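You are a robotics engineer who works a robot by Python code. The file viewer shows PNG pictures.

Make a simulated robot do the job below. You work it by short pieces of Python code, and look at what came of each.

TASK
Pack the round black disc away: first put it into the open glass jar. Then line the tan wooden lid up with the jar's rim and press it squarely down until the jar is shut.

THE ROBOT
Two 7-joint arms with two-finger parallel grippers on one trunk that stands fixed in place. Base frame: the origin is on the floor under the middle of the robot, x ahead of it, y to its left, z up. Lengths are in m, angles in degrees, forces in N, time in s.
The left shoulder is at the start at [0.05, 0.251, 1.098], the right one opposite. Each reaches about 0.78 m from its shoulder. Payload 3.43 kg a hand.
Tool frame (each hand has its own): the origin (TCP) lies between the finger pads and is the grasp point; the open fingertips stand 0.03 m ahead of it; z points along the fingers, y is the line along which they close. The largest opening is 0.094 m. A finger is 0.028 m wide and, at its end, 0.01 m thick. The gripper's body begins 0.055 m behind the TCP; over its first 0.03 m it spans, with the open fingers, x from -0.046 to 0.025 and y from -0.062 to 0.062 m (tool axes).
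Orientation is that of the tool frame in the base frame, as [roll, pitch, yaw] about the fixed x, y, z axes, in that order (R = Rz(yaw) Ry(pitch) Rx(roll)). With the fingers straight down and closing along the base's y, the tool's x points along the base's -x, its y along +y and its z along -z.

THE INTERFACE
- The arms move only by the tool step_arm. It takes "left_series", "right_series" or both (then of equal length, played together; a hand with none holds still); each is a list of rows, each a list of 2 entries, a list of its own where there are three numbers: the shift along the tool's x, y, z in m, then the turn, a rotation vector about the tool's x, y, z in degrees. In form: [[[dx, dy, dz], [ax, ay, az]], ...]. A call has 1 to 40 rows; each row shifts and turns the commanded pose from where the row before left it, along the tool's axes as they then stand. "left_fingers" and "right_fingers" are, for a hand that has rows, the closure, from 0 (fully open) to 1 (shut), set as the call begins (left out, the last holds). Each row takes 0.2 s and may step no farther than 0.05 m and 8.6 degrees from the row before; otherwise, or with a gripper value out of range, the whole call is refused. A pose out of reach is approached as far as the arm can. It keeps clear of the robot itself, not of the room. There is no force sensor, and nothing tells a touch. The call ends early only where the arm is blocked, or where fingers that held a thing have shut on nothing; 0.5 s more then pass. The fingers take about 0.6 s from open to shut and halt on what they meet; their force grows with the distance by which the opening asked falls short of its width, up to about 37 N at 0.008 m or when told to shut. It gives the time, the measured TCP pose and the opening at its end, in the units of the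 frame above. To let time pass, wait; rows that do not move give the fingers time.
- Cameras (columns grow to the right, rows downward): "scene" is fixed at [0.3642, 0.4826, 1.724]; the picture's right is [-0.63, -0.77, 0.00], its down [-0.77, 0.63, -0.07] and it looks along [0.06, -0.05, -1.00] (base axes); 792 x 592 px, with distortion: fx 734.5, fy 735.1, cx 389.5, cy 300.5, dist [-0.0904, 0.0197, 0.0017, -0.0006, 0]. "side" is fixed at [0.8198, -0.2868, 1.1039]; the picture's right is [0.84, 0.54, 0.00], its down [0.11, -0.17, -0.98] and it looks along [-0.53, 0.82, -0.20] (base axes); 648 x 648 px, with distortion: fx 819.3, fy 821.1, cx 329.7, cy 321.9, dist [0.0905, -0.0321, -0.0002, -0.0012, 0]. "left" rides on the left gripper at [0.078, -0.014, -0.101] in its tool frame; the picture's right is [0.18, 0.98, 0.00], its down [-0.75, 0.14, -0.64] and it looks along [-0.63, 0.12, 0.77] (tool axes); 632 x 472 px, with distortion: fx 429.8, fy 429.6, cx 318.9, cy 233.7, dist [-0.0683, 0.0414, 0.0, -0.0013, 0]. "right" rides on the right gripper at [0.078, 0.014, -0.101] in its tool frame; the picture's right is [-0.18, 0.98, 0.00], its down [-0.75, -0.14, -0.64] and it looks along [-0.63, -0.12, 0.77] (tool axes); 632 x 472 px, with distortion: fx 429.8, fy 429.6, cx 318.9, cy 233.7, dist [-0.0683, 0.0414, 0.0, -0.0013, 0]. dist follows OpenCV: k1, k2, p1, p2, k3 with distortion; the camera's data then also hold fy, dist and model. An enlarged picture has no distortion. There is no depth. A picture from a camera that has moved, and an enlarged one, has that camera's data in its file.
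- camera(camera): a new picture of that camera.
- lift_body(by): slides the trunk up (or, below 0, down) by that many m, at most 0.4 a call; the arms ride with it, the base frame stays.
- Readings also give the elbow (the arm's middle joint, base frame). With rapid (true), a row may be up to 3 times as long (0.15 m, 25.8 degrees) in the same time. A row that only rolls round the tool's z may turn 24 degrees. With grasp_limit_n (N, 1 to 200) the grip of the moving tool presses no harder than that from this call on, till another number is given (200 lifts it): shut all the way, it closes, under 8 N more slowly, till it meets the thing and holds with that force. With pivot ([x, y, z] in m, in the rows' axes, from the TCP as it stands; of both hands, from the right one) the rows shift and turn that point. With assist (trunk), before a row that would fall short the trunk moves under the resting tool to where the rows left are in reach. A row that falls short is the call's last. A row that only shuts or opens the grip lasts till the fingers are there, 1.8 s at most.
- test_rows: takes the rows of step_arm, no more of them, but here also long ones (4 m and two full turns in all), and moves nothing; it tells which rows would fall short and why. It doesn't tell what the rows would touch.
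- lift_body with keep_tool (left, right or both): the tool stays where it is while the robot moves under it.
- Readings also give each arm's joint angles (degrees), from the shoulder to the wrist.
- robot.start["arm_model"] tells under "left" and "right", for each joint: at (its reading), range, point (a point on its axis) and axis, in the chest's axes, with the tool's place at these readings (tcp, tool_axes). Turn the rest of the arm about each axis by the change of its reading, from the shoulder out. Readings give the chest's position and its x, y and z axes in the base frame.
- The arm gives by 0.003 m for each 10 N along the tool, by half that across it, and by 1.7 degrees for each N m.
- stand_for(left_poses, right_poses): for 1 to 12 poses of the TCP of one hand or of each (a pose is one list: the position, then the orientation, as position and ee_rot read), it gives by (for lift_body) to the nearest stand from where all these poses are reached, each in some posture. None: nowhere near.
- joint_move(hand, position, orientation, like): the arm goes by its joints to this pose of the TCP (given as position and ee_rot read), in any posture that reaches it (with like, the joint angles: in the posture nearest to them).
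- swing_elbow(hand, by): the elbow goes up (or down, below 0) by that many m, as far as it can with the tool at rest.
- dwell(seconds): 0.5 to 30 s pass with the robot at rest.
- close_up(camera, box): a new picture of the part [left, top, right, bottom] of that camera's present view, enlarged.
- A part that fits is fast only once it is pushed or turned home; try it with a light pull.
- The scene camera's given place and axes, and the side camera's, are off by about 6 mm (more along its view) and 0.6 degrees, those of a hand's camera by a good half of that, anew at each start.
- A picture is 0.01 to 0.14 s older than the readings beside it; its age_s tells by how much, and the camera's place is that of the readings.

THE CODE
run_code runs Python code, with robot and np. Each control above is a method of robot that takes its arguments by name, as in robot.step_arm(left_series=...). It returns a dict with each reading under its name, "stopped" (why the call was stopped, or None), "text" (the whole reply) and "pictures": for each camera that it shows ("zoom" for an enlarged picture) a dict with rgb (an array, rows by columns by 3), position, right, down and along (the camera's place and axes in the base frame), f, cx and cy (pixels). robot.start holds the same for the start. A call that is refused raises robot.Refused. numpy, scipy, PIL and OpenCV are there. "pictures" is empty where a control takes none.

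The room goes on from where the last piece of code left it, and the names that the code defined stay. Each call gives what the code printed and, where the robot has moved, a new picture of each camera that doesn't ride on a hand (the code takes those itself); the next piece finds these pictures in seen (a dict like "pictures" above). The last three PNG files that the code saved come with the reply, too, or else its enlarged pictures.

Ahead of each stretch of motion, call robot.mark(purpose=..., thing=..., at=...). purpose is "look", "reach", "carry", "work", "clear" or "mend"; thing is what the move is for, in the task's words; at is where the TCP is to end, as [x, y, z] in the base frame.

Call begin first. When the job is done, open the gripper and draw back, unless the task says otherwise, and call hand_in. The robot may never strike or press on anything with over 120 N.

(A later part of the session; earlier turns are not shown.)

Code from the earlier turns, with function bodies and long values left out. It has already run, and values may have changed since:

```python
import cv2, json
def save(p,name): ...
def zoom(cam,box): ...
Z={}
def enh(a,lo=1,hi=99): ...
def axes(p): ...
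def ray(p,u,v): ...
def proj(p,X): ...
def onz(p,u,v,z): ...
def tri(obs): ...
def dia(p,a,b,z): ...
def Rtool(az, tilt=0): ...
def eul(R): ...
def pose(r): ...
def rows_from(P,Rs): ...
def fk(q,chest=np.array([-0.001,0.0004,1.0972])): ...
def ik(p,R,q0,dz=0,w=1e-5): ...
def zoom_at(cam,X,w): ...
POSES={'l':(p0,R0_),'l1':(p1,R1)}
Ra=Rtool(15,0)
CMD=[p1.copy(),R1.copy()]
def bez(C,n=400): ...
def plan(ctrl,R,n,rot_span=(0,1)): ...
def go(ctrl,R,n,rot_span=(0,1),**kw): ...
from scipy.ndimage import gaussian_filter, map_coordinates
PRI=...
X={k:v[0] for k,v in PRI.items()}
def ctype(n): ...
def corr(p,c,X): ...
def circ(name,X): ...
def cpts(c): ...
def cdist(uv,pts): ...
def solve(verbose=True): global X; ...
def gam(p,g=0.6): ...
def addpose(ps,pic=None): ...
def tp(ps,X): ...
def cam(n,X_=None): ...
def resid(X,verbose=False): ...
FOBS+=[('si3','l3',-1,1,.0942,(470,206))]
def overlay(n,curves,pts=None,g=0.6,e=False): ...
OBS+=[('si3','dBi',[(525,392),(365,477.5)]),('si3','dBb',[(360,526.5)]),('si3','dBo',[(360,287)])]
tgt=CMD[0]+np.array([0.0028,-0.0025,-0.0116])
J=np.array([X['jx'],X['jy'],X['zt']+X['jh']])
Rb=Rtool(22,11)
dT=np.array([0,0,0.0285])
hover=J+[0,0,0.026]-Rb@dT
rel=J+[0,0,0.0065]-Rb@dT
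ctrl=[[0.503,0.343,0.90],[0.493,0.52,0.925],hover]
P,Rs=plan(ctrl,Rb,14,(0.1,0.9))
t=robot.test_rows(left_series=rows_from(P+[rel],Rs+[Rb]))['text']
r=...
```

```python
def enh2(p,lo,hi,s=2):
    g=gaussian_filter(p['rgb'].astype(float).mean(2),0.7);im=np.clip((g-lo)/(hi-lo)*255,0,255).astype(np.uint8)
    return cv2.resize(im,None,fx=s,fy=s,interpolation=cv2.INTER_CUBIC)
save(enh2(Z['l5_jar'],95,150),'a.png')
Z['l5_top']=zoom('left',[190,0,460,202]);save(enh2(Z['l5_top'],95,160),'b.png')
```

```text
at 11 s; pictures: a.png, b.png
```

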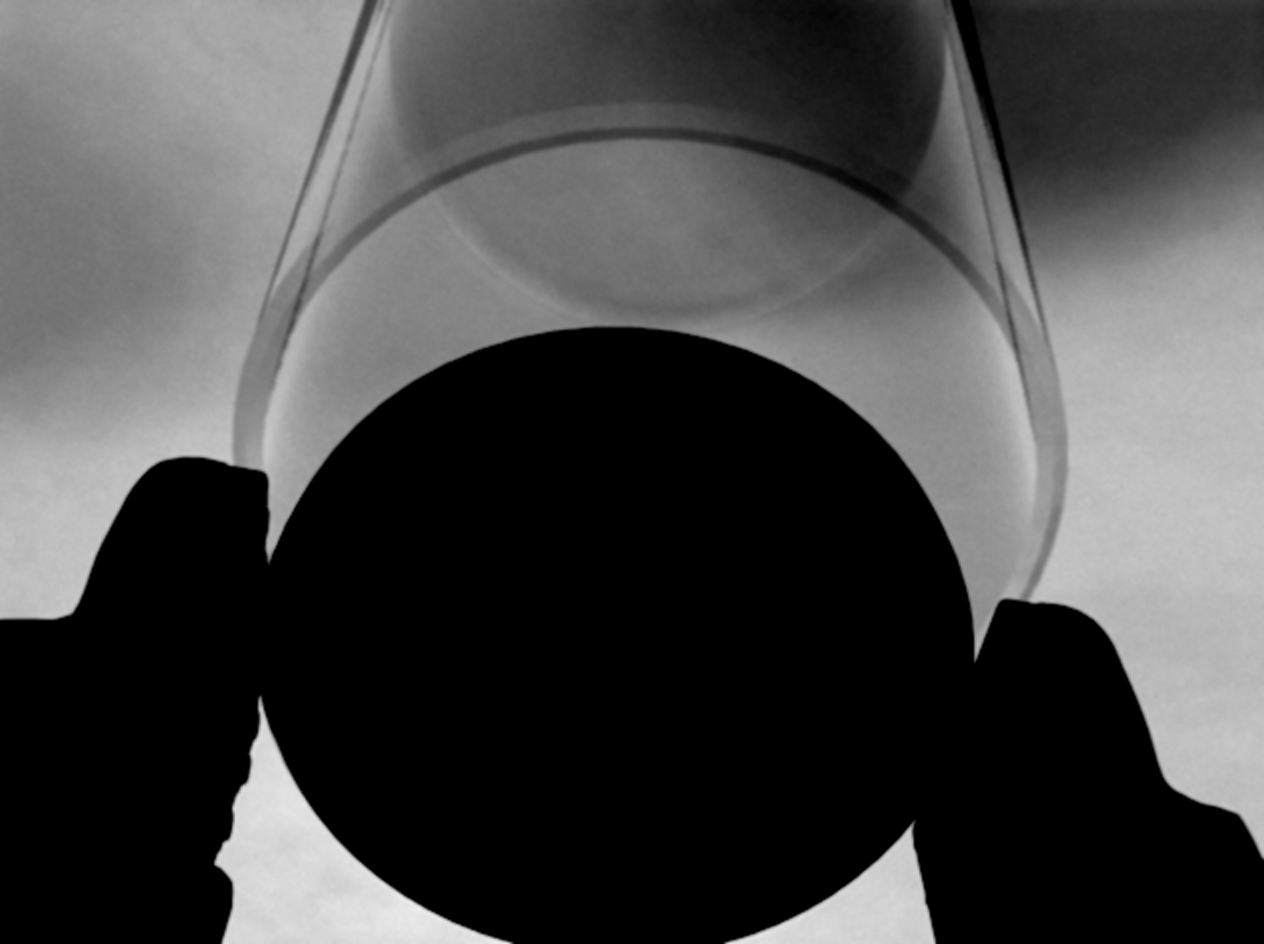

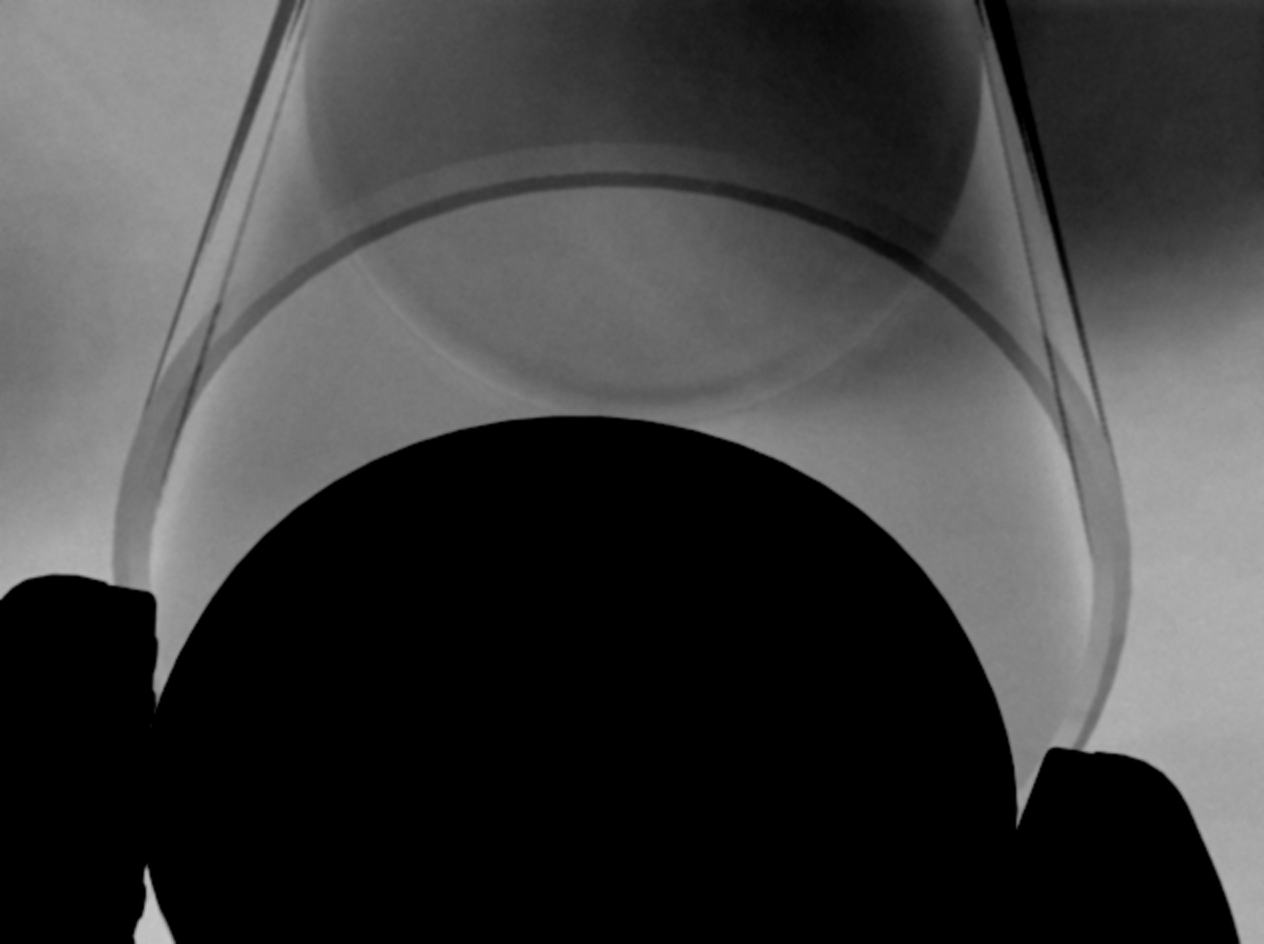

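```python
def h2(pts): return [((u+.5)/2-.5,(v+.5)/2-.5) for u,v in pts]
OBS+=[('l5_top','jo',h2([(112.5,565),(1131,580),(1098,722),(615,143)])),('l5_top','ji',h2([(150,570),(1093,590),(620,187),(400,231),(850,240)]))]
for k,v in dict(hx=(0,.003),hy=(0,.0005),hz=(0.0257,.002)).items(): PRI[k]=v;X[k]=v[0]
def held(ps,dz,rk,dr):
    def f(X):
        t,R=tp(ps,X);return cpts((X['hx'],X['hy'],X['hz']+(X['dh']-.0003 if dz=='b' else dz),X[rk]+dr))@R.T+t
    return f
addpose('l4',Z['l4_disc'])
OBS+=[('l4_disc',held('l4',.0005,'dr',-.0002),[(139,243),(494,250),(318,395)]),('l4_disc',held('l4','b','dr',-.0002),[(315,82)]),
('l5_jar',held('l5',.0005,'dr',-.0002),h2([(974,650)])),('l5_jar',held('l5','b','dr',-.0002),h2([(612,326)])),
('si5',held('l5',.0005,'dr',-.0002),[(161.5,233),(425,156)]),('si5',held('l5','b','dr',-.0002),[(505.5,212),(240,281)])]
solve(True)
t,R=tp('l5',X);J=np.array([X['jx'],X['jy'],X['zt']+X['jh']])
dT=np.array([X['hx'],X['hy'],X['hz']+X['dh']/2]);print('tcp',t,'cmd',CMD[0],'J',J,'disc-J',t+R@dT-J,dT)
```

```text
sc_disc dAo [-0.6 -0.2 -1.2 -2.1]
sc_disc dAi [-0.2  0.2 -0.8 -1.5]
si_disc dAi [0.4 0.8 3.1 0.8]
si_disc dAo [-0.2]
si_disc dAb [0.2]
l_disc dAo [ 1.1 -0.1  0.5]
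l_disc dAb [1.1]
l1_disc dAo [0.6 0.5 0.9]
l1_disc dAb [0.5]
sc_lid lt [ 0.6 -0.6 -0.8 -0.5]
si_lid lt [-2.4 -1.4 -2. ]
si_lid lb [-1.2]
si_lid lp [-0.1]
l_lid lt [0.3 0.5]
l_lid lb [0.  1.3]
l1_lid lt [-0.3  1.3]
l1_lid lb [0.2 2.3]
sc_jar jo [ 0.4  0.5 -0.3 -0. ]
sc_jar ji [ 0.7 -0.1 -0.3  0.2]
sc_jar jb [1.]
si_jar jo [ 0.2 -0.4 -1.2 -0.3]
si_jar jb [-0.1]
l3_disc dBo [-0.1 -0.1  0.7]
l3_disc dBi [ 0.7 -1.1 -0.2]
l3_disc dBb [0.6]
si3 dBi [-0.5  1.4]
si3 dBb [-0.4]
si3 dBo [-0.9]
l5_top jo [ 0.1 -0.1 -0.2 -0.5]
l5_top ji [ 0.3 -0.1 -0.6  0.1  0.1]
l4_disc  [-0.2 -0.8 -0.3]
l4_disc  [-2.]
l5_jar  [0.7]
l5_jar  [0.6]
si5  [2.  1.6]
si5  [0.5 1. ]
l_f1 l 1 -1 [0.6 1.6]
l_f1 l -1 -1 [ 1.8 -6.8]
l_f2 l 1 1 [ 0.7 -0.5]
l_f2 l -1 1 [-2.2  2.5]
si_f l 1 1 [-0.5  0.4]
si_f l -1 1 [-0.4 -0.2]
si_f r 1 1 [-0.4 -0.2]
si_f r -1 1 [0.5 0.2]
si2 l2 -1 1 [ 0.1 -0.2]
si3 l3 -1 1 [ 0.9 -1.3]
cost 24.83452985372427
zt 0.7294±0.0007; dh 0.0060±0.0002; dr 0.0326±0.0001; dri 0.0291±0.0001; dAx 0.4748±0.0005; dAy 0.3881±0.0005; dBx 0.5045±0.0005; dBy 0.3408±0.0005; lx 0.3750±0.0005; ly 0.5447±0.0007; lr 0.0424±0.0001; lh 0.0231±0.0005; lb 0.0098±0.0004; lpr 0.0386±0.0009; jx 0.4953±0.0005; jy 0.6144±0.0006; jr 0.0425±0.0001; jri 0.0395±0.0001; jh 0.1033±0.0004; fw 0.0140±0.0002; fz 0.0300±0.0005; fy 0.0008±0.0003; sctx -0.0020±0.0031; scrx -0.2404±0.2587; scty 0.0050±0.0044; scry -0.6684±0.1820; sctz -0.0018±0.0017; scrz 0.4907±0.1591; sitx 0.0005±0.0018; sirx -0.0971±0.0983; sity -0.0012±0.0015; siry -0.0131±0.1281; sitz 0.0039±0.0014; sirz -0.2261±0.0898; ltx 0.0008±0.0003; lrx -0.1770±0.0995; lty -0.0029±0.0005; lry -0.0930±0.0969; ltz -0.0005±0.0007; lrz 0.1968±0.1194; plx 0.0004±0.0005; ply 0.0002±0.0005; plz 0.0002±0.0005; pl1x -0.0006±0.0004; pl1y -0.0003±0.0004; pl1z -0.0001±0.0005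; pl2x -0.0000±0.0005; pl2y -0.0000±0.0006; pl2z -0.0001±0.0005; pl3x -0.0002±0.0005; pl3y 0.0006±0.0005; pl3z -0.0002±0.0004; prx -0.0000±0.0006; pry -0.0000±0.0005; prz 0.0000±0.0005; pl5x 0.0005±0.0005; pl5y -0.0005±0.0006; pl5z 0.0002±0.0004; hx 0.0001±0.0003; hy 0.0001±0.0002; hz 0.0250±0.0007; pl4x -0.0000±0.0006; pl4y -0.0000±0.0006; pl4z 0.0000±0.0006
tcp [0.4914 0.6103 0.8853] cmd [0.4913 0.6108 0.8872] J [0.4953 0.6144 0.8327] disc-J [ 0.0006 -0.002   0.0251] [0.0001 0.0001 0.028 ]
at 11 s; pictures: none, as the robot has not moved
```

```python
Rc=Rtool(38,10)
OFF=np.array([0.0,-0.0003,-0.0016])
rel=J+[0,0,0.0066]-Rc@dT-OFF
ctrl=[rel+[0,0,0.008],rel]
t=robot.test_rows(left_series=rows_from(*plan(ctrl,Rc,5)))['text'];print(t)
if 'every row' in t:
    robot.mark(purpose='carry',thing='round black disc',at=(rel+OFF).tolist())
    r=go(ctrl,Rc,5)
    POSES['l6']=pose(r)
    Z['l6_jar']=zoom_at('left',J,330)
    Z['si6']=zoom_at('side',J,108)
    addpose('l6',Z['l6_jar'])
    t,R=tp('l6',X);print('disc-J',t+R@dT-J)
    save(cv2.resize(overlay('l6_jar',['jo','ji',held('l6',.0005,'dr',-.0002)(X)],e=True),None,fx=2,fy=2),'l6z.png');save(overlay('si6',['jo','ji',held('l6',.0005,'dr',-.0002)(X)]),'si6.png')
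```

```text
every row is in reach
t 12.9 stopped None pos [0.4907 0.6123 0.8673] err [-0.001   0.0006 -0.0012] rot err [ 0.2  -0.1   0.02] grip 0.0646 q [-54.7, 120.7, 37.1, 54.4, -67.8, 74.2, -155.7] chest [-0.0002, 0.0005, 0.9979]
disc-J [-0.0004  0.0003  0.0068]
at 13 s; pictures: scene, side, l6z.png, si6.png
```

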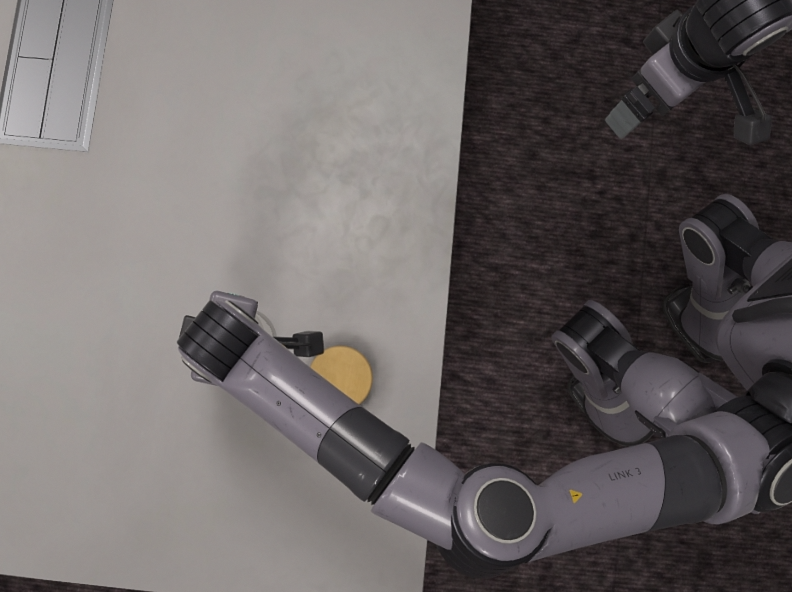

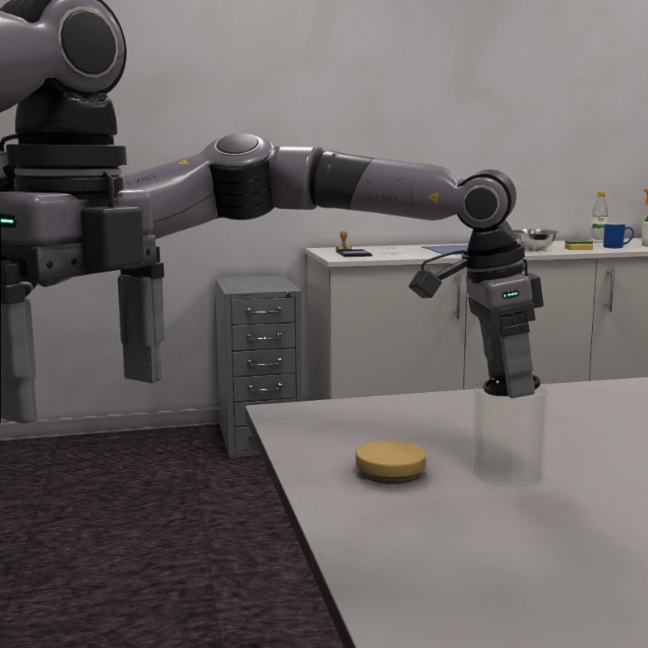

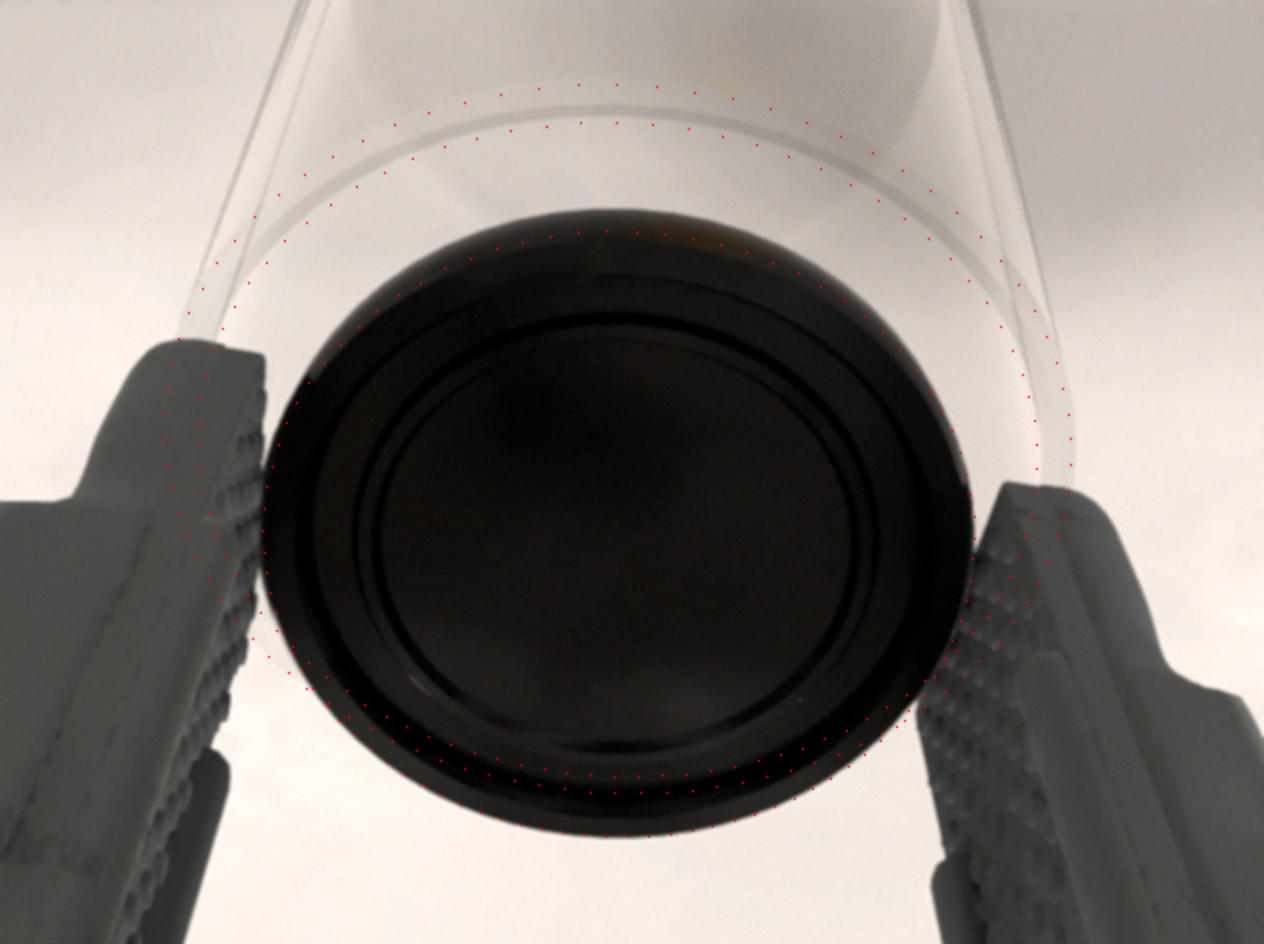

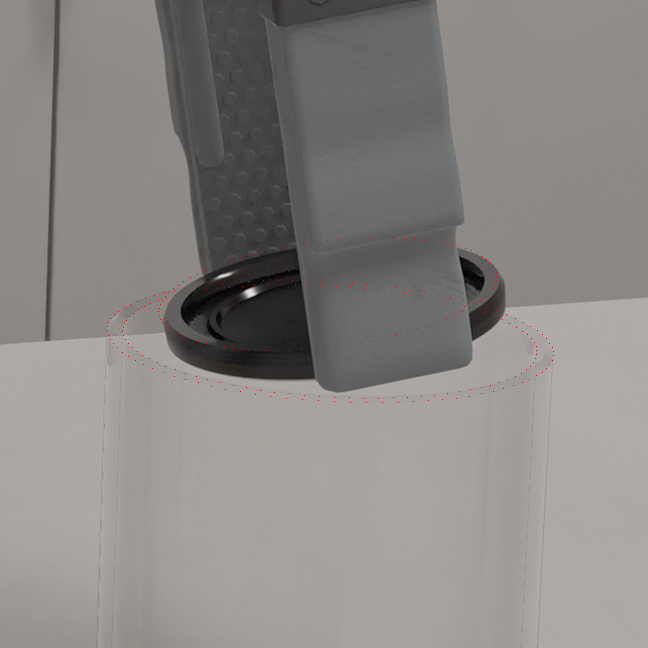

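```python
robot.mark(purpose='clear',thing='round black disc',at=(rel+OFF).tolist())
r=robot.step_arm(left_series=[[[0,0,0],[0,0,0]]],left_fingers=0.0);print(r['text'])
POSES['l7']=pose(r)
Z['l7_jar']=zoom_at('left',J,330)
Z['l7_full']=robot.camera(camera='left')['pictures']['left']
Z['si7']=zoom('side',[450,373,570,493])
addpose('l7',Z['l7_jar'])
save(Z['l7_full'],'l7.png');save(cv2.resize(overlay('l7_jar',['jo','ji'],e=True),None,fx=2,fy=2),'l7z.png');save(overlay('si7',['jo','ji','jb']),'si7.png')
```

```text
t: 13.6
left_position: [0.4902, 0.6118, 0.8672]
left_ee_rot: [179.9, 10.2, -142.0]
left_grip_width: 0.0934
left_joint angles: [-54.5, 120.6, 37.1, 54.8, -67.9, 74.2, -155.5]
left_elbow: [0.1903, 0.5047, 1.077]
right_position: [0.3968, 0.0745, 0.977]
right_ee_rot: [-180.0, 0.0, 179.8]
right_grip_width: 0.094
right_joint angles: [109.3, -6.5, -80.9, 69.4, -74.1, 102.7, -100.7]
right_elbow: [0.3245, -0.1965, 1.0979]
left joints allow a turn about the tool's z of: [10.0, -340.0]
trunk travel left (down, up): [-0.213, 0.218]
chest position: [-0.0001, 0.0004, 0.9979]
chest axes: [[1.0, 0.0, 0.0], [0.0, 1.0, 0.0], [0.0, 0.0, 1.0]]
at 14 s; pictures: scene, side, l7.png, l7z.png, si7.png
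```

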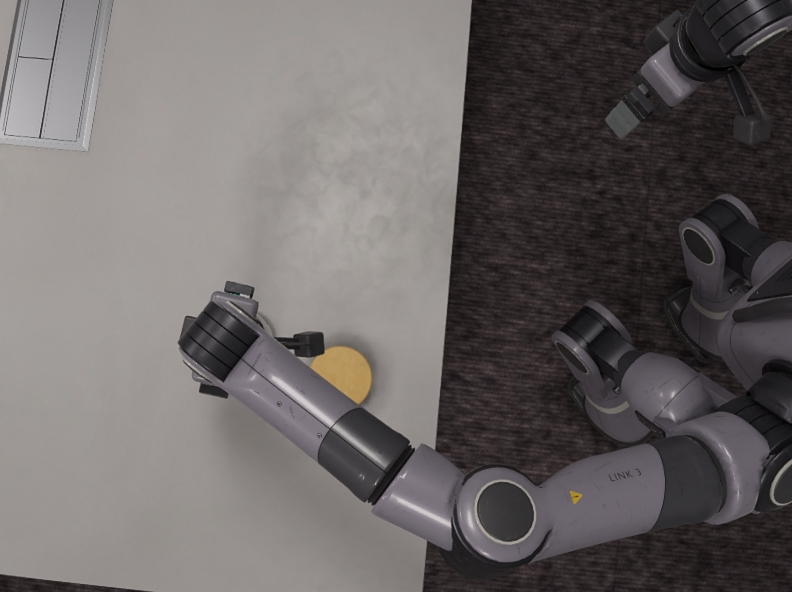

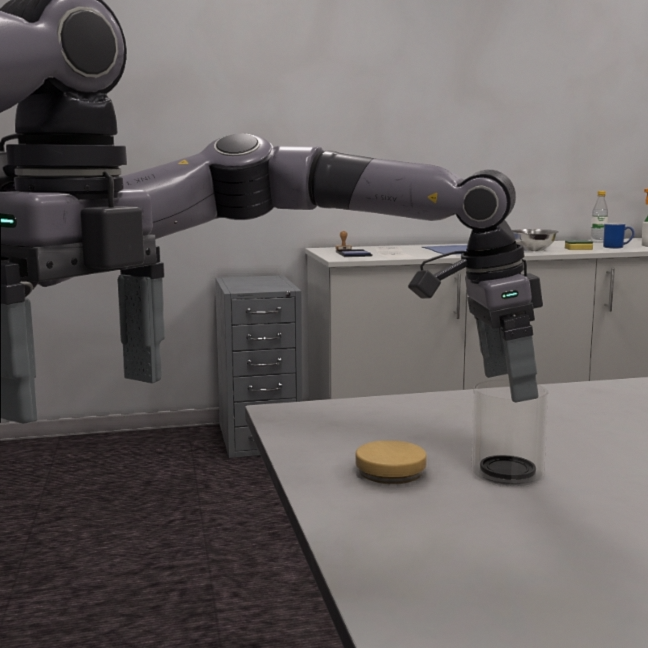

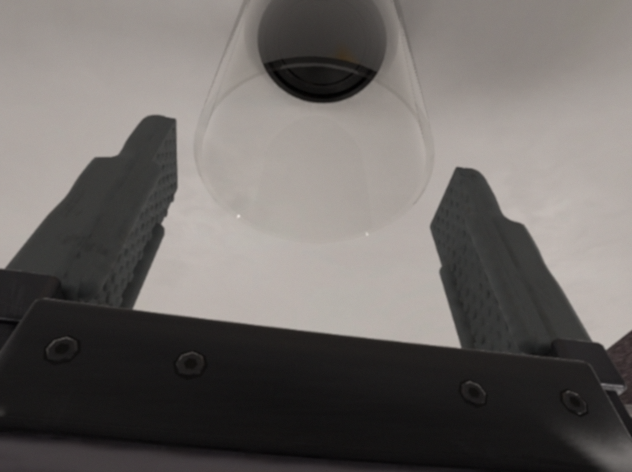

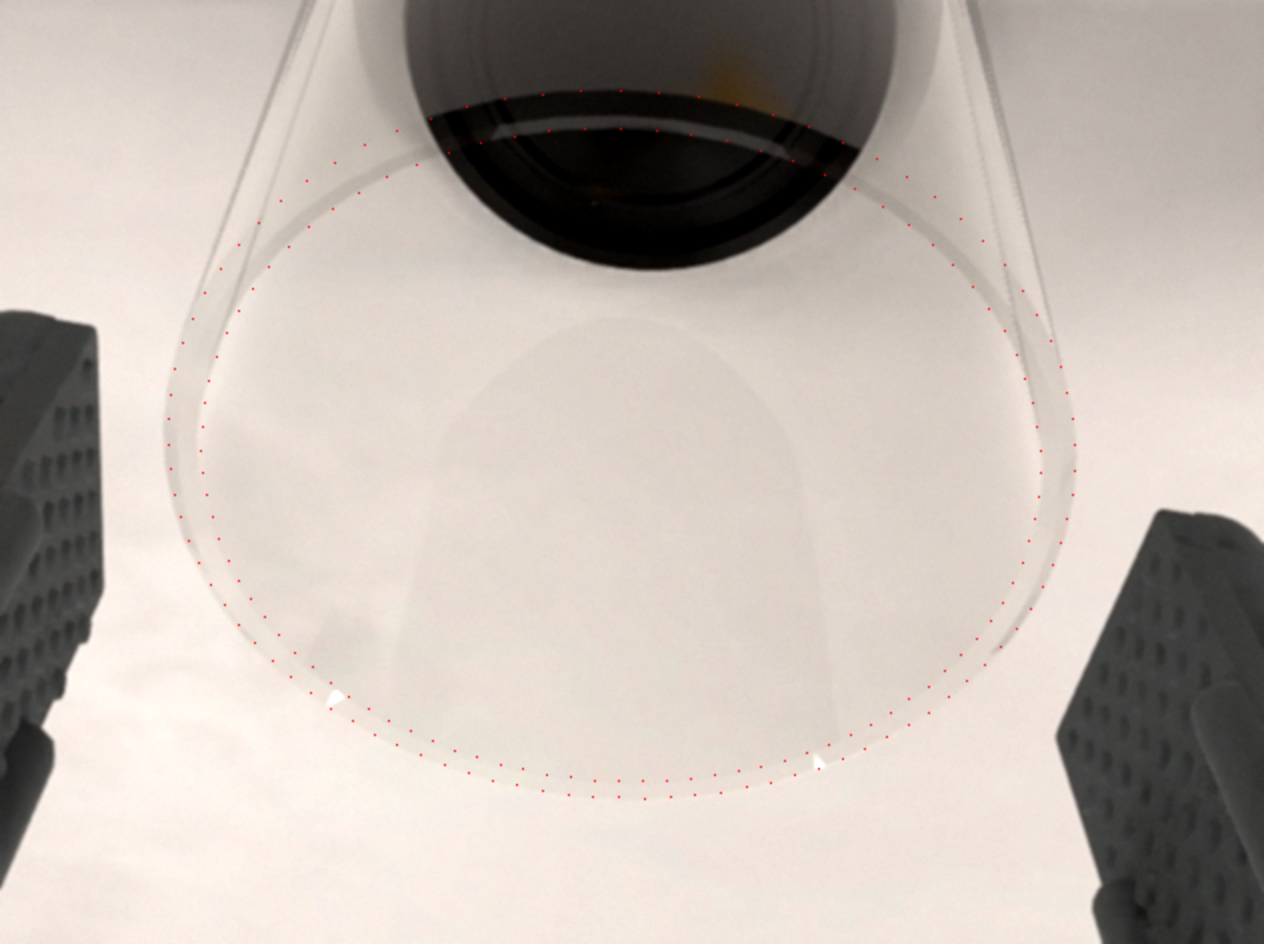

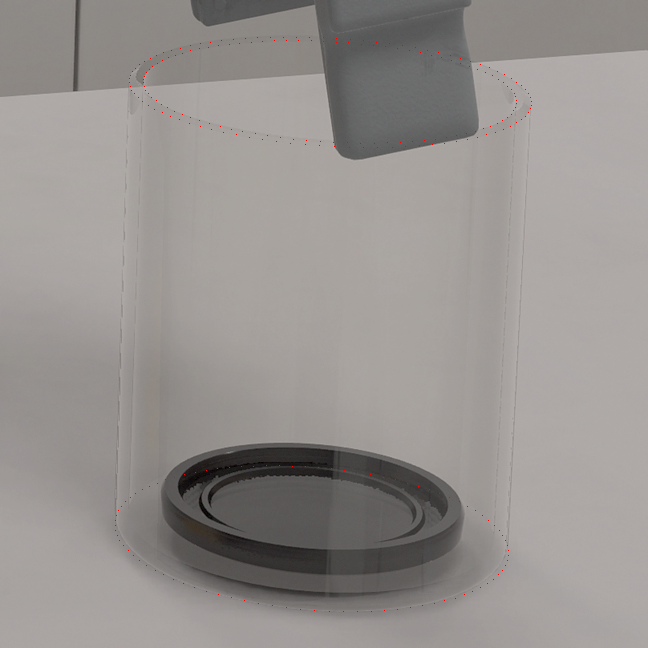

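```python
OBS+=[('l7_jar','jo',h2([(164,440),(1075,460),(610,89),(460,108),(800,123),(640,799)])),('l7_jar','ji',h2([(198,440),(1041,470),(620,128)]))]
solve(False)
J=np.array([X['jx'],X['jy'],X['zt']+X['jh']])
tip=np.array([0,0,0.03])
Lc=np.array([X['lx'],X['ly'],X['zt']+X['lb']])
grasp=Lc+[0,0,0.0025]-Rc@tip
hov=grasp+[0,0,0.030]
ctrl=[CMD[0]+[-0.01,-0.007,0.03],[hov[0],hov[1],0.90],hov]
P,Rs=plan(ctrl,Rc,9)
for p,R in zip(P,Rs):
    d=p+R@tip-J;print(p,round(np.hypot(*d[:2]),3),round(d[2],3))
t=robot.test_rows(left_series=rows_from(P+[grasp],Rs+[Rc]))['text'];print(t)
if 'every row' in t:
    robot.mark(purpose='reach',thing='tan wooden lid',at=grasp.tolist())
    r=go(ctrl,Rc,9)
    POSES['l8']=pose(r)
    Z['l8_lid']=zoom_at('left',Lc+[0,0,0.01],330)
    Z['si8']=zoom('side',[337,408,445,516])
    addpose('l8',Z['l8_lid'])
    save(cv2.resize(overlay('l8_lid',['lt','lb'],g=1),None,fx=2,fy=2),'l8z.png');save(overlay('si8',['lt','lb']),'si8.png')
```

```text
cost 25.152202831740123
zt 0.7294±0.0007; dh 0.0060±0.0002; dr 0.0326±0.0001; dri 0.0291±0.0001; dAx 0.4748±0.0005; dAy 0.3880±0.0005; dBx 0.5045±0.0005; dBy 0.3408±0.0005; lx 0.3750±0.0005; ly 0.5446±0.0006; lr 0.0424±0.0001; lh 0.0231±0.0005; lb 0.0098±0.0004; lpr 0.0386±0.0009; jx 0.4954±0.0004; jy 0.6143±0.0005; jr 0.0425±0.0001; jri 0.0395±0.0001; jh 0.1034±0.0003; fw 0.0140±0.0002; fz 0.0300±0.0005; fy 0.0008±0.0003; sctx -0.0020±0.0031; scrx -0.2305±0.2559; scty 0.0048±0.0043; scry -0.6692±0.1821; sctz -0.0016±0.0016; scrz 0.4930±0.1536; sitx 0.0005±0.0018; sirx -0.0913±0.0967; sity -0.0013±0.0015; siry -0.0148±0.1200; sitz 0.0040±0.0014; sirz -0.2170±0.0874; ltx 0.0007±0.0003; lrx -0.1701±0.0961; lty -0.0029±0.0005; lry -0.0943±0.0905; ltz -0.0004±0.0006; lrz 0.1962±0.1156; plx 0.0004±0.0005; ply 0.0002±0.0004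; plz 0.0002±0.0005; pl1x -0.0006±0.0004; pl1y -0.0003±0.0004; pl1z -0.0001±0.0005; pl2x -0.0000±0.0005; pl2y -0.0000±0.0006; pl2z -0.0000±0.0005; pl3x -0.0002±0.0005; pl3y 0.0006±0.0005; pl3z -0.0001±0.0004; prx -0.0000±0.0006; pry -0.0000±0.0005; prz 0.0000±0.0005; pl5x 0.0004±0.0004; pl5y -0.0006±0.0004; pl5z 0.0003±0.0004; hx 0.0001±0.0003; hy 0.0001±0.0002; hz 0.0251±0.0007; pl4x -0.0000±0.0006; pl4y -0.0000±0.0006; pl4z 0.0000±0.0006; pl6x -0.0000±0.0006; pl6y -0.0000±0.0006; pl6z -0.0000±0.0006; pl7x 0.0001±0.0004; pl7y 0.0001±0.0004; pl7z -0.0002±0.0004
[0.4917 0.6117 0.8685] 0.001 0.006
[0.4885 0.6097 0.8739] 0.003 0.012
[0.4752 0.6017 0.8825] 0.019 0.02
[0.4533 0.5888 0.8864] 0.044 0.024
[0.427  0.5736 0.883 ] 0.074 0.021
[0.4014 0.5589 0.8703] 0.104 0.008
[0.3825 0.5481 0.8491] 0.126 -0.013
[0.3734 0.5429 0.8255] 0.136 -0.037
[0.3711 0.5415 0.8079] 0.139 -0.054
[0.3709 0.5414 0.8013] 0.139 -0.061
every row is in reach
t 15.8 stopped None pos [0.3705 0.54   0.7981] err [-0.0004 -0.0014 -0.0032] rot err [0.09 0.2  0.03] grip 0.0934 q [-25.9, 84.8, 27.7, 102.2, -101.6, 86.0, -132.2] chest [-0.0001, 0.0004, 0.9981]
at 16 s; pictures: scene, side, l8z.png, si8.png
```

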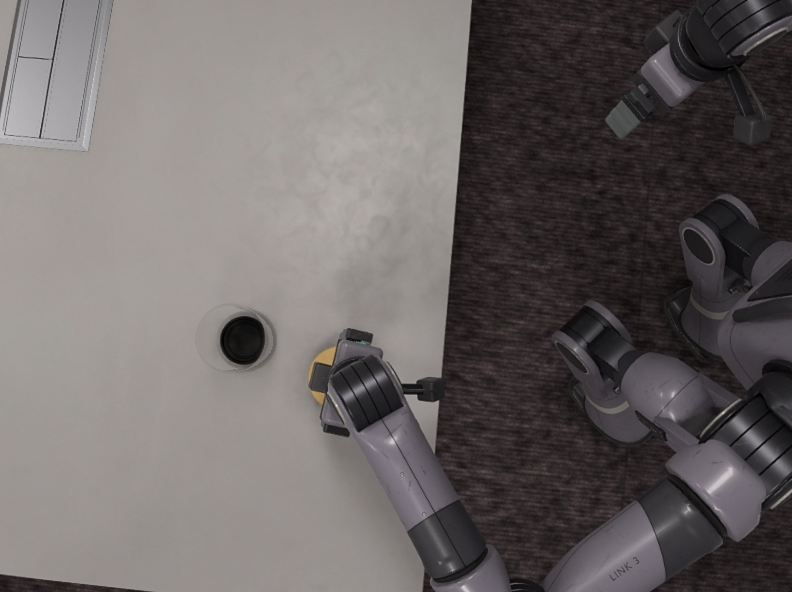

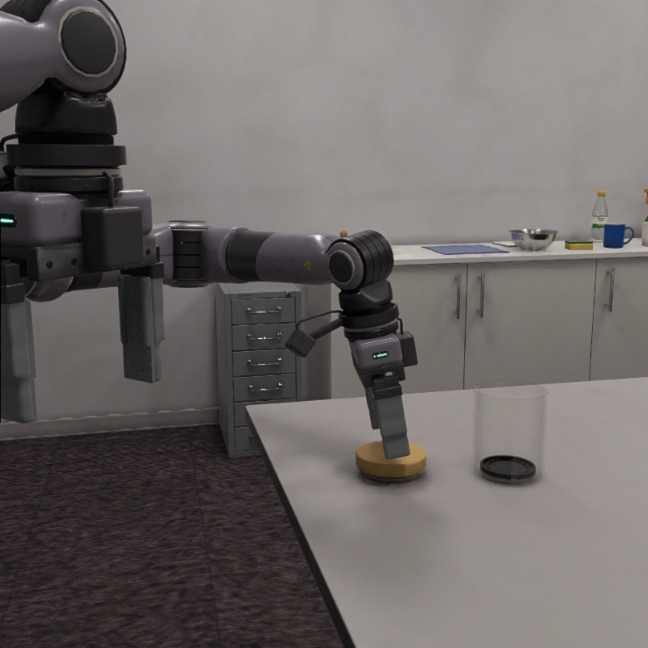

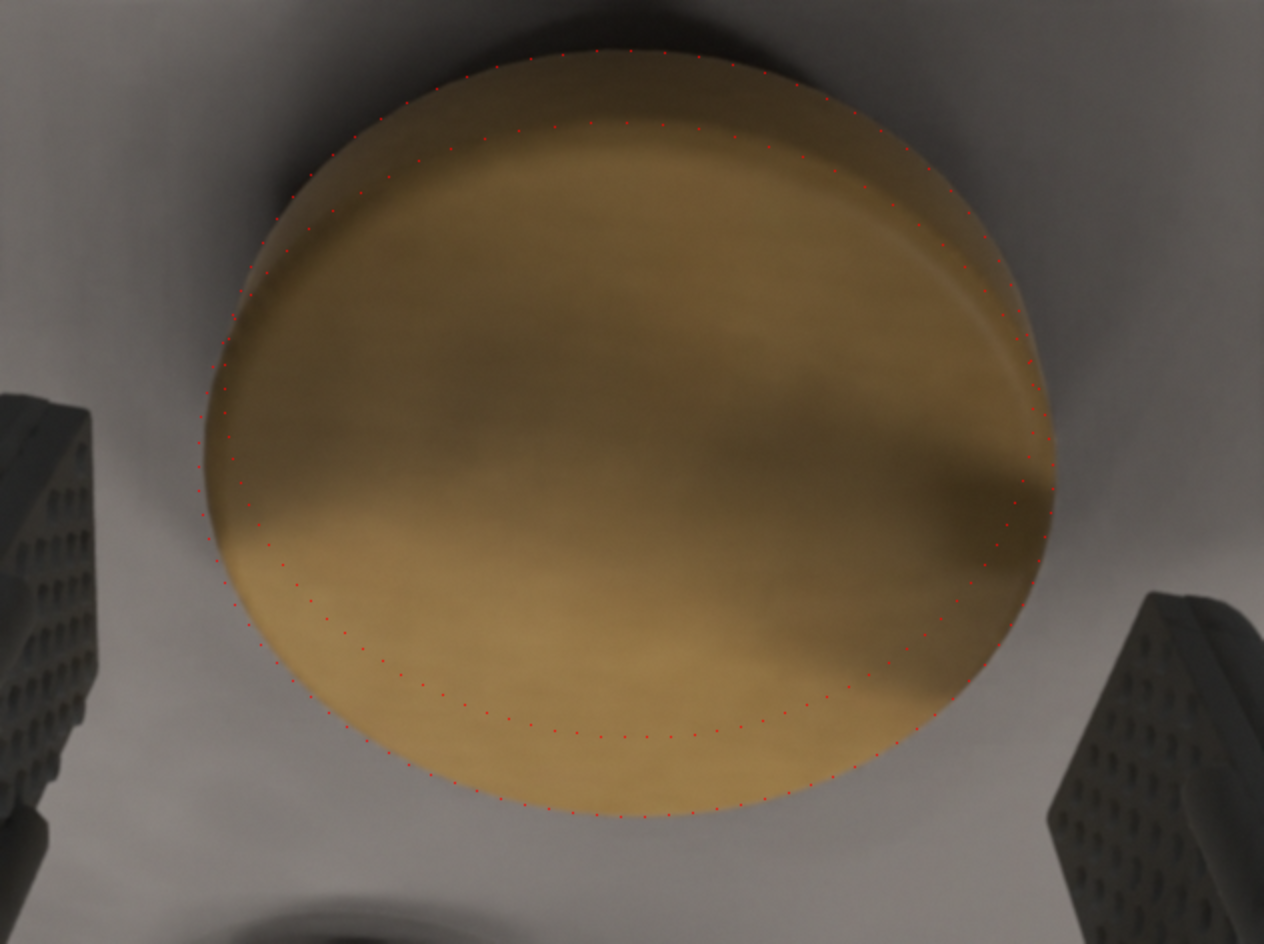

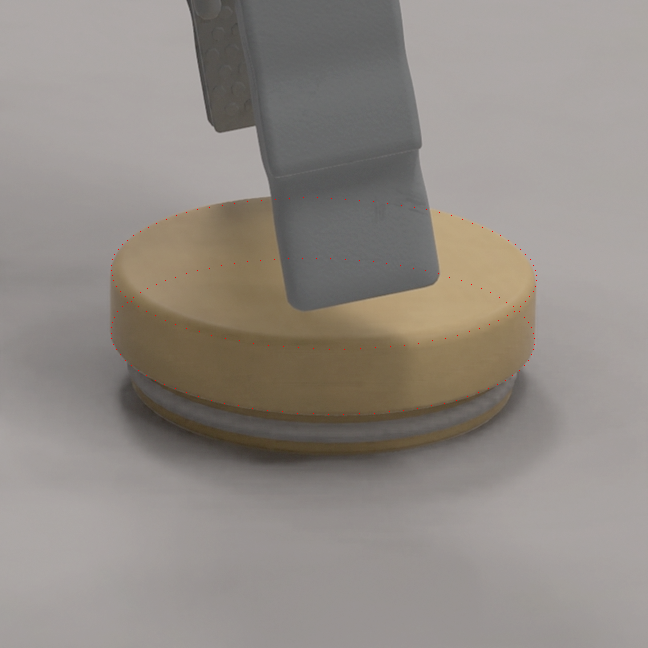

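```python
OBS+=[('l8_lid','lt',h2([(204,450),(1056,470),(635,817)])),('l8_lid','lb',h2([(625,49)]))]
FOBS+=[('si8','l8',1,1,.0934,(216,133))]
solve(False)
t,R=tp('l8',X);Lc=np.array([X['lx'],X['ly'],X['zt']+X['lb']])
grasp=Lc+[0,0,0.0025]-Rc@tip
# pads' middle line through the middle of the cap's side
grasp=grasp+np.r_[(Rc@np.array([0,0,0.005]))[:2],0]
print('tcp',t,'delta',grasp-t)
tgt=CMD[0]+(grasp-t)
robot.mark(purpose='reach',thing='tan wooden lid',at=grasp.tolist())
r=go([tgt+[0,0,0.018],tgt],Rc,4)
POSES['l9']=pose(r)
Z['l9_lid']=zoom_at('left',Lc+[0,0,0.01],360)
Z['si9']=zoom('side',[337,408,445,516])
addpose('l9',Z['l9_lid']);print(tp('l9',X)[0]-grasp)
save(cv2.resize(overlay('l9_lid',['lt','lb'],g=1),None,fx=2,fy=2),'l9z.png');save(overlay('si9',['lt','lb']),'si9.png')
```

```text
cost 25.749957166895157
zt 0.7294±0.0007; dh 0.0060±0.0002; dr 0.0326±0.0001; dri 0.0291±0.0001; dAx 0.4747±0.0005; dAy 0.3881±0.0004; dBx 0.5044±0.0005; dBy 0.3408±0.0005; lx 0.3749±0.0004; ly 0.5448±0.0005; lr 0.0424±0.0001; lh 0.0232±0.0004; lb 0.0097±0.0004; lpr 0.0386±0.0009; jx 0.4953±0.0004; jy 0.6144±0.0005; jr 0.0425±0.0001; jri 0.0395±0.0001; jh 0.1034±0.0003; fw 0.0140±0.0002; fz 0.0301±0.0005; fy 0.0008±0.0002; sctx -0.0019±0.0031; scrx -0.1897±0.2430; scty 0.0043±0.0041; scry -0.6665±0.1811; sctz -0.0017±0.0016; scrz 0.4803±0.1465; sitx 0.0003±0.0016; sirx -0.1114±0.0883; sity -0.0011±0.0014; siry -0.0253±0.1089; sitz 0.0040±0.0014; sirz -0.2343±0.0854; ltx 0.0007±0.0003; lrx -0.1951±0.0918; lty -0.0029±0.0004; lry -0.1127±0.0825; ltz -0.0004±0.0006; lrz 0.1918±0.1081; plx 0.0004±0.0005; ply 0.0002±0.0004; plz 0.0002±0.0004; pl1x -0.0006±0.0004; pl1y -0.0003±0.0004; pl1z -0.0000±0.0005; pl2x -0.0001±0.0005; pl2y -0.0000±0.0006; pl2z -0.0000±0.0005; pl3x -0.0003±0.0004; pl3y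 0.0006±0.0005; pl3z -0.0002±0.0004; prx -0.0000±0.0005; pry -0.0000±0.0005; prz 0.0000±0.0005; pl5x 0.0004±0.0004; pl5y -0.0005±0.0004; pl5z 0.0003±0.0004; hx 0.0001±0.0003; hy 0.0001±0.0002; hz 0.0251±0.0007; pl4x -0.0000±0.0006; pl4y -0.0000±0.0006; pl4z 0.0000±0.0006; pl6x 0.0000±0.0006; pl6y -0.0000±0.0006; pl6z -0.0000±0.0006; pl7x 0.0000±0.0004; pl7y 0.0002±0.0004; pl7z -0.0002±0.0004; pl8x 0.0002±0.0004; pl8y -0.0001±0.0004; pl8z -0.0001±0.0004
tcp [0.3708 0.5402 0.7979] delta [ 0.0007  0.0019 -0.0267]
t 17.0 stopped None pos [0.3712 0.5436 0.7726] err [-0.0004  0.0003 -0.002 ] rot err [0.09 0.2  0.03] grip 0.0934 q [-27.4, 85.5, 23.8, 100.9, -102.0, 80.6, -132.1] chest [-0.0001, 0.0003, 0.9981]
[0.0012 0.0015 0.002 ]
at 17 s; pictures: scene, side, l9z.png, si9.png
```

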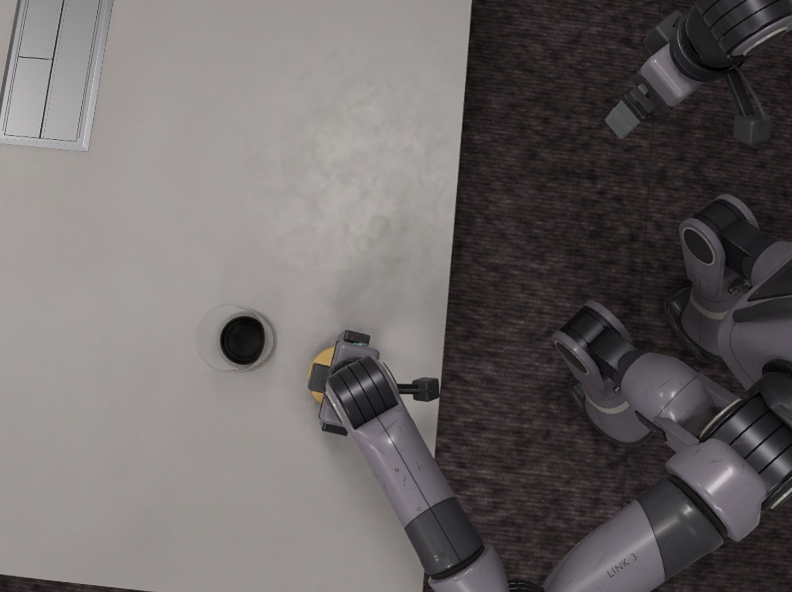

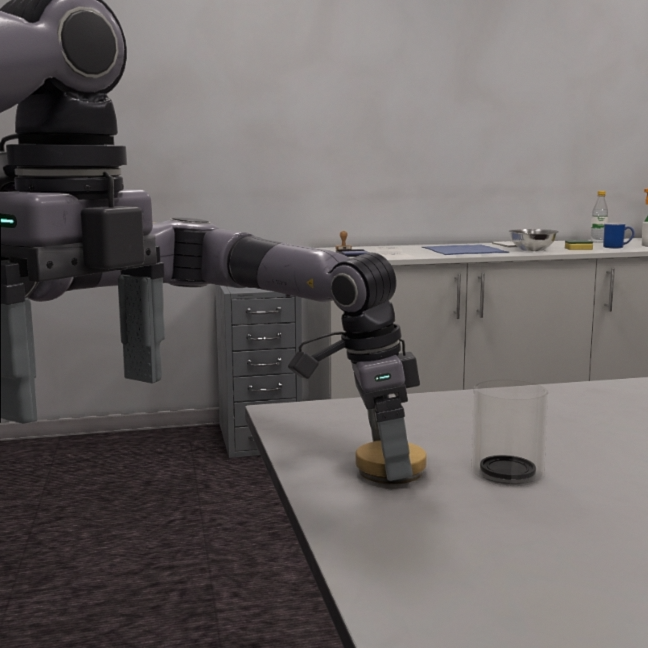

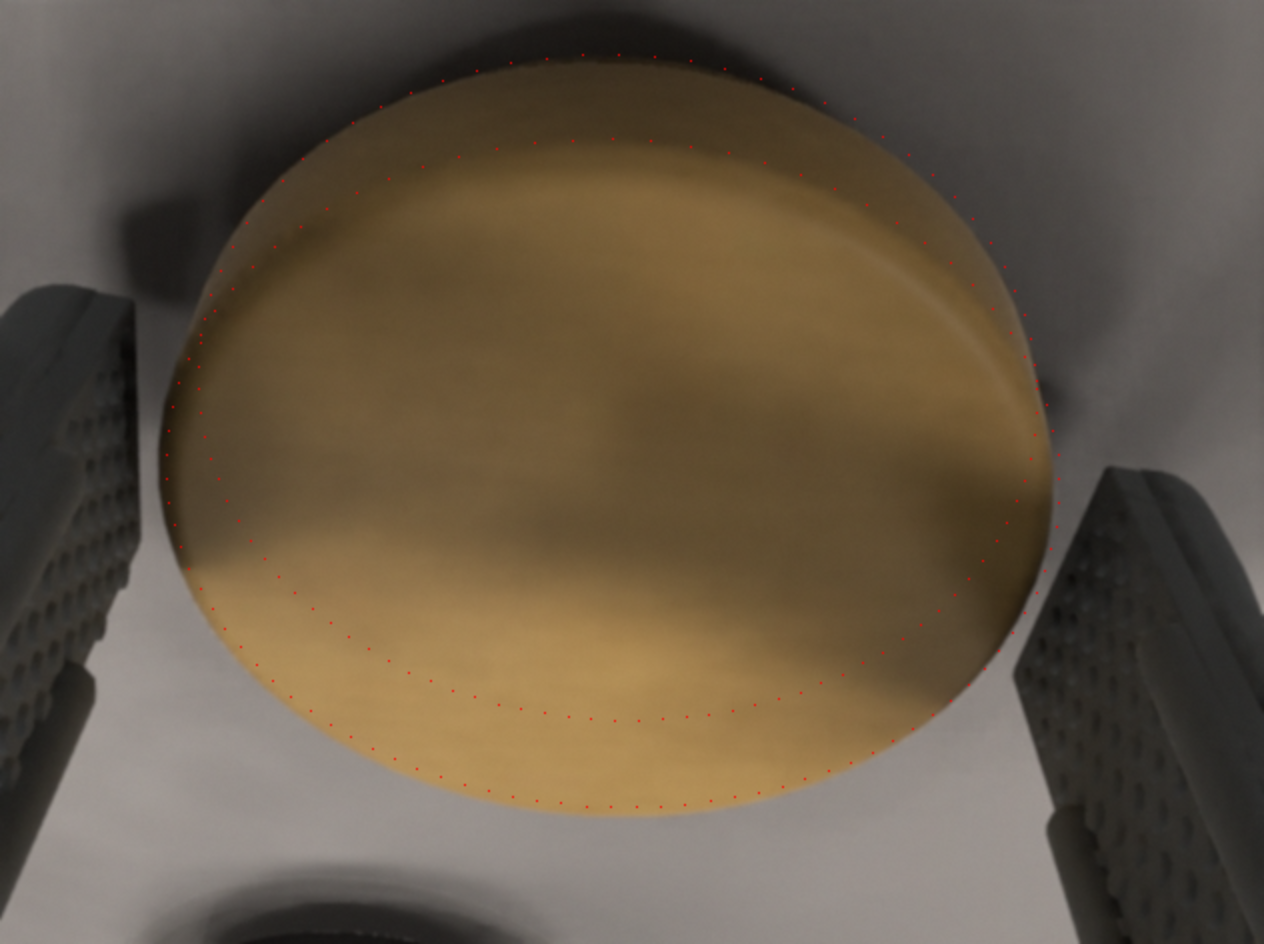

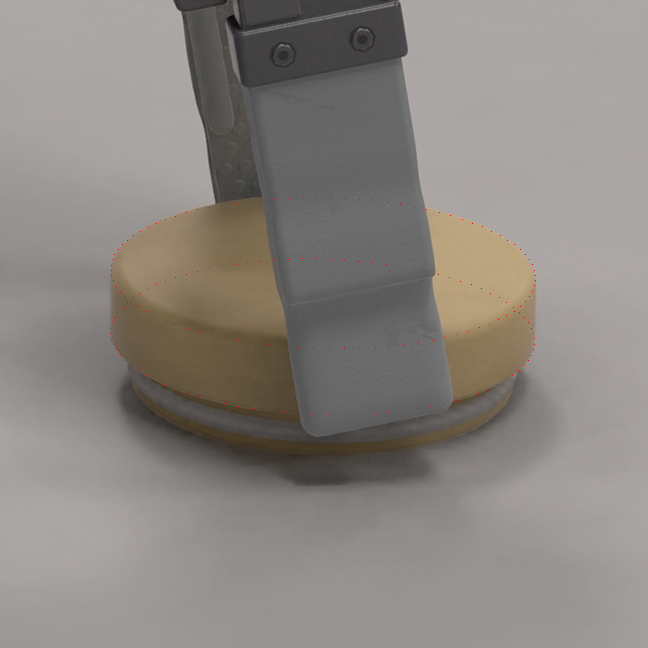

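```python
OBS+=[('l9_lid','lt',h2([(159,460),(1052,490),(625,816)])),('l9_lid','lb',h2([(605,61)]))]
r=robot.step_arm(left_series=[[[0,0,0],[0,0,0]]],left_fingers=1.0,grasp_limit_n=200);print(r['text'])
POSES['l10']=pose(r)
BOXL=[136,0,496,270]
Z['l10_lid']=zoom('left',BOXL)
Z['si10']=zoom('side',[337,408,445,516])
Z['sc10']=zoom('scene',[170,288,302,388])
addpose('l10',Z['l10_lid'])
save(cv2.resize(overlay('l10_lid',['lt','lb'],g=1),None,fx=2,fy=2),'l10z.png');save(overlay('si10',['lt','lb']),'si10.png');save(overlay('sc10',['jo','ji'],e=True),'sc10.png')
```

```text
t: 18.1
left_position: [0.3711, 0.5435, 0.7724]
left_ee_rot: [179.8, 9.8, -142.0]
left_grip_width: 0.0825
left_joint angles: [-27.3, 85.5, 23.8, 100.9, -101.9, 80.6, -132.1]
left_elbow: [0.0571, 0.5495, 0.9758]
right_position: [0.3968, 0.0745, 0.977]
right_ee_rot: [-180.0, 0.0, 179.8]
right_grip_width: 0.094
right_joint angles: [109.3, -6.5, -80.9, 69.4, -74.1, 102.7, -100.7]
right_elbow: [0.3269, -0.2001, 1.0976]
left joints allow a turn about the tool's z of: [40.0, -320.0]
trunk travel left (down, up): [-0.213, 0.218]
chest position: [-0.0001, 0.0004, 0.9981]
chest axes: [[1.0, 0.0, 0.0], [0.0, 1.0, 0.0], [0.0, 0.0, 1.0]]
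at 18 s; pictures: scene, side, l10z.png, si10.png, sc10.png
```

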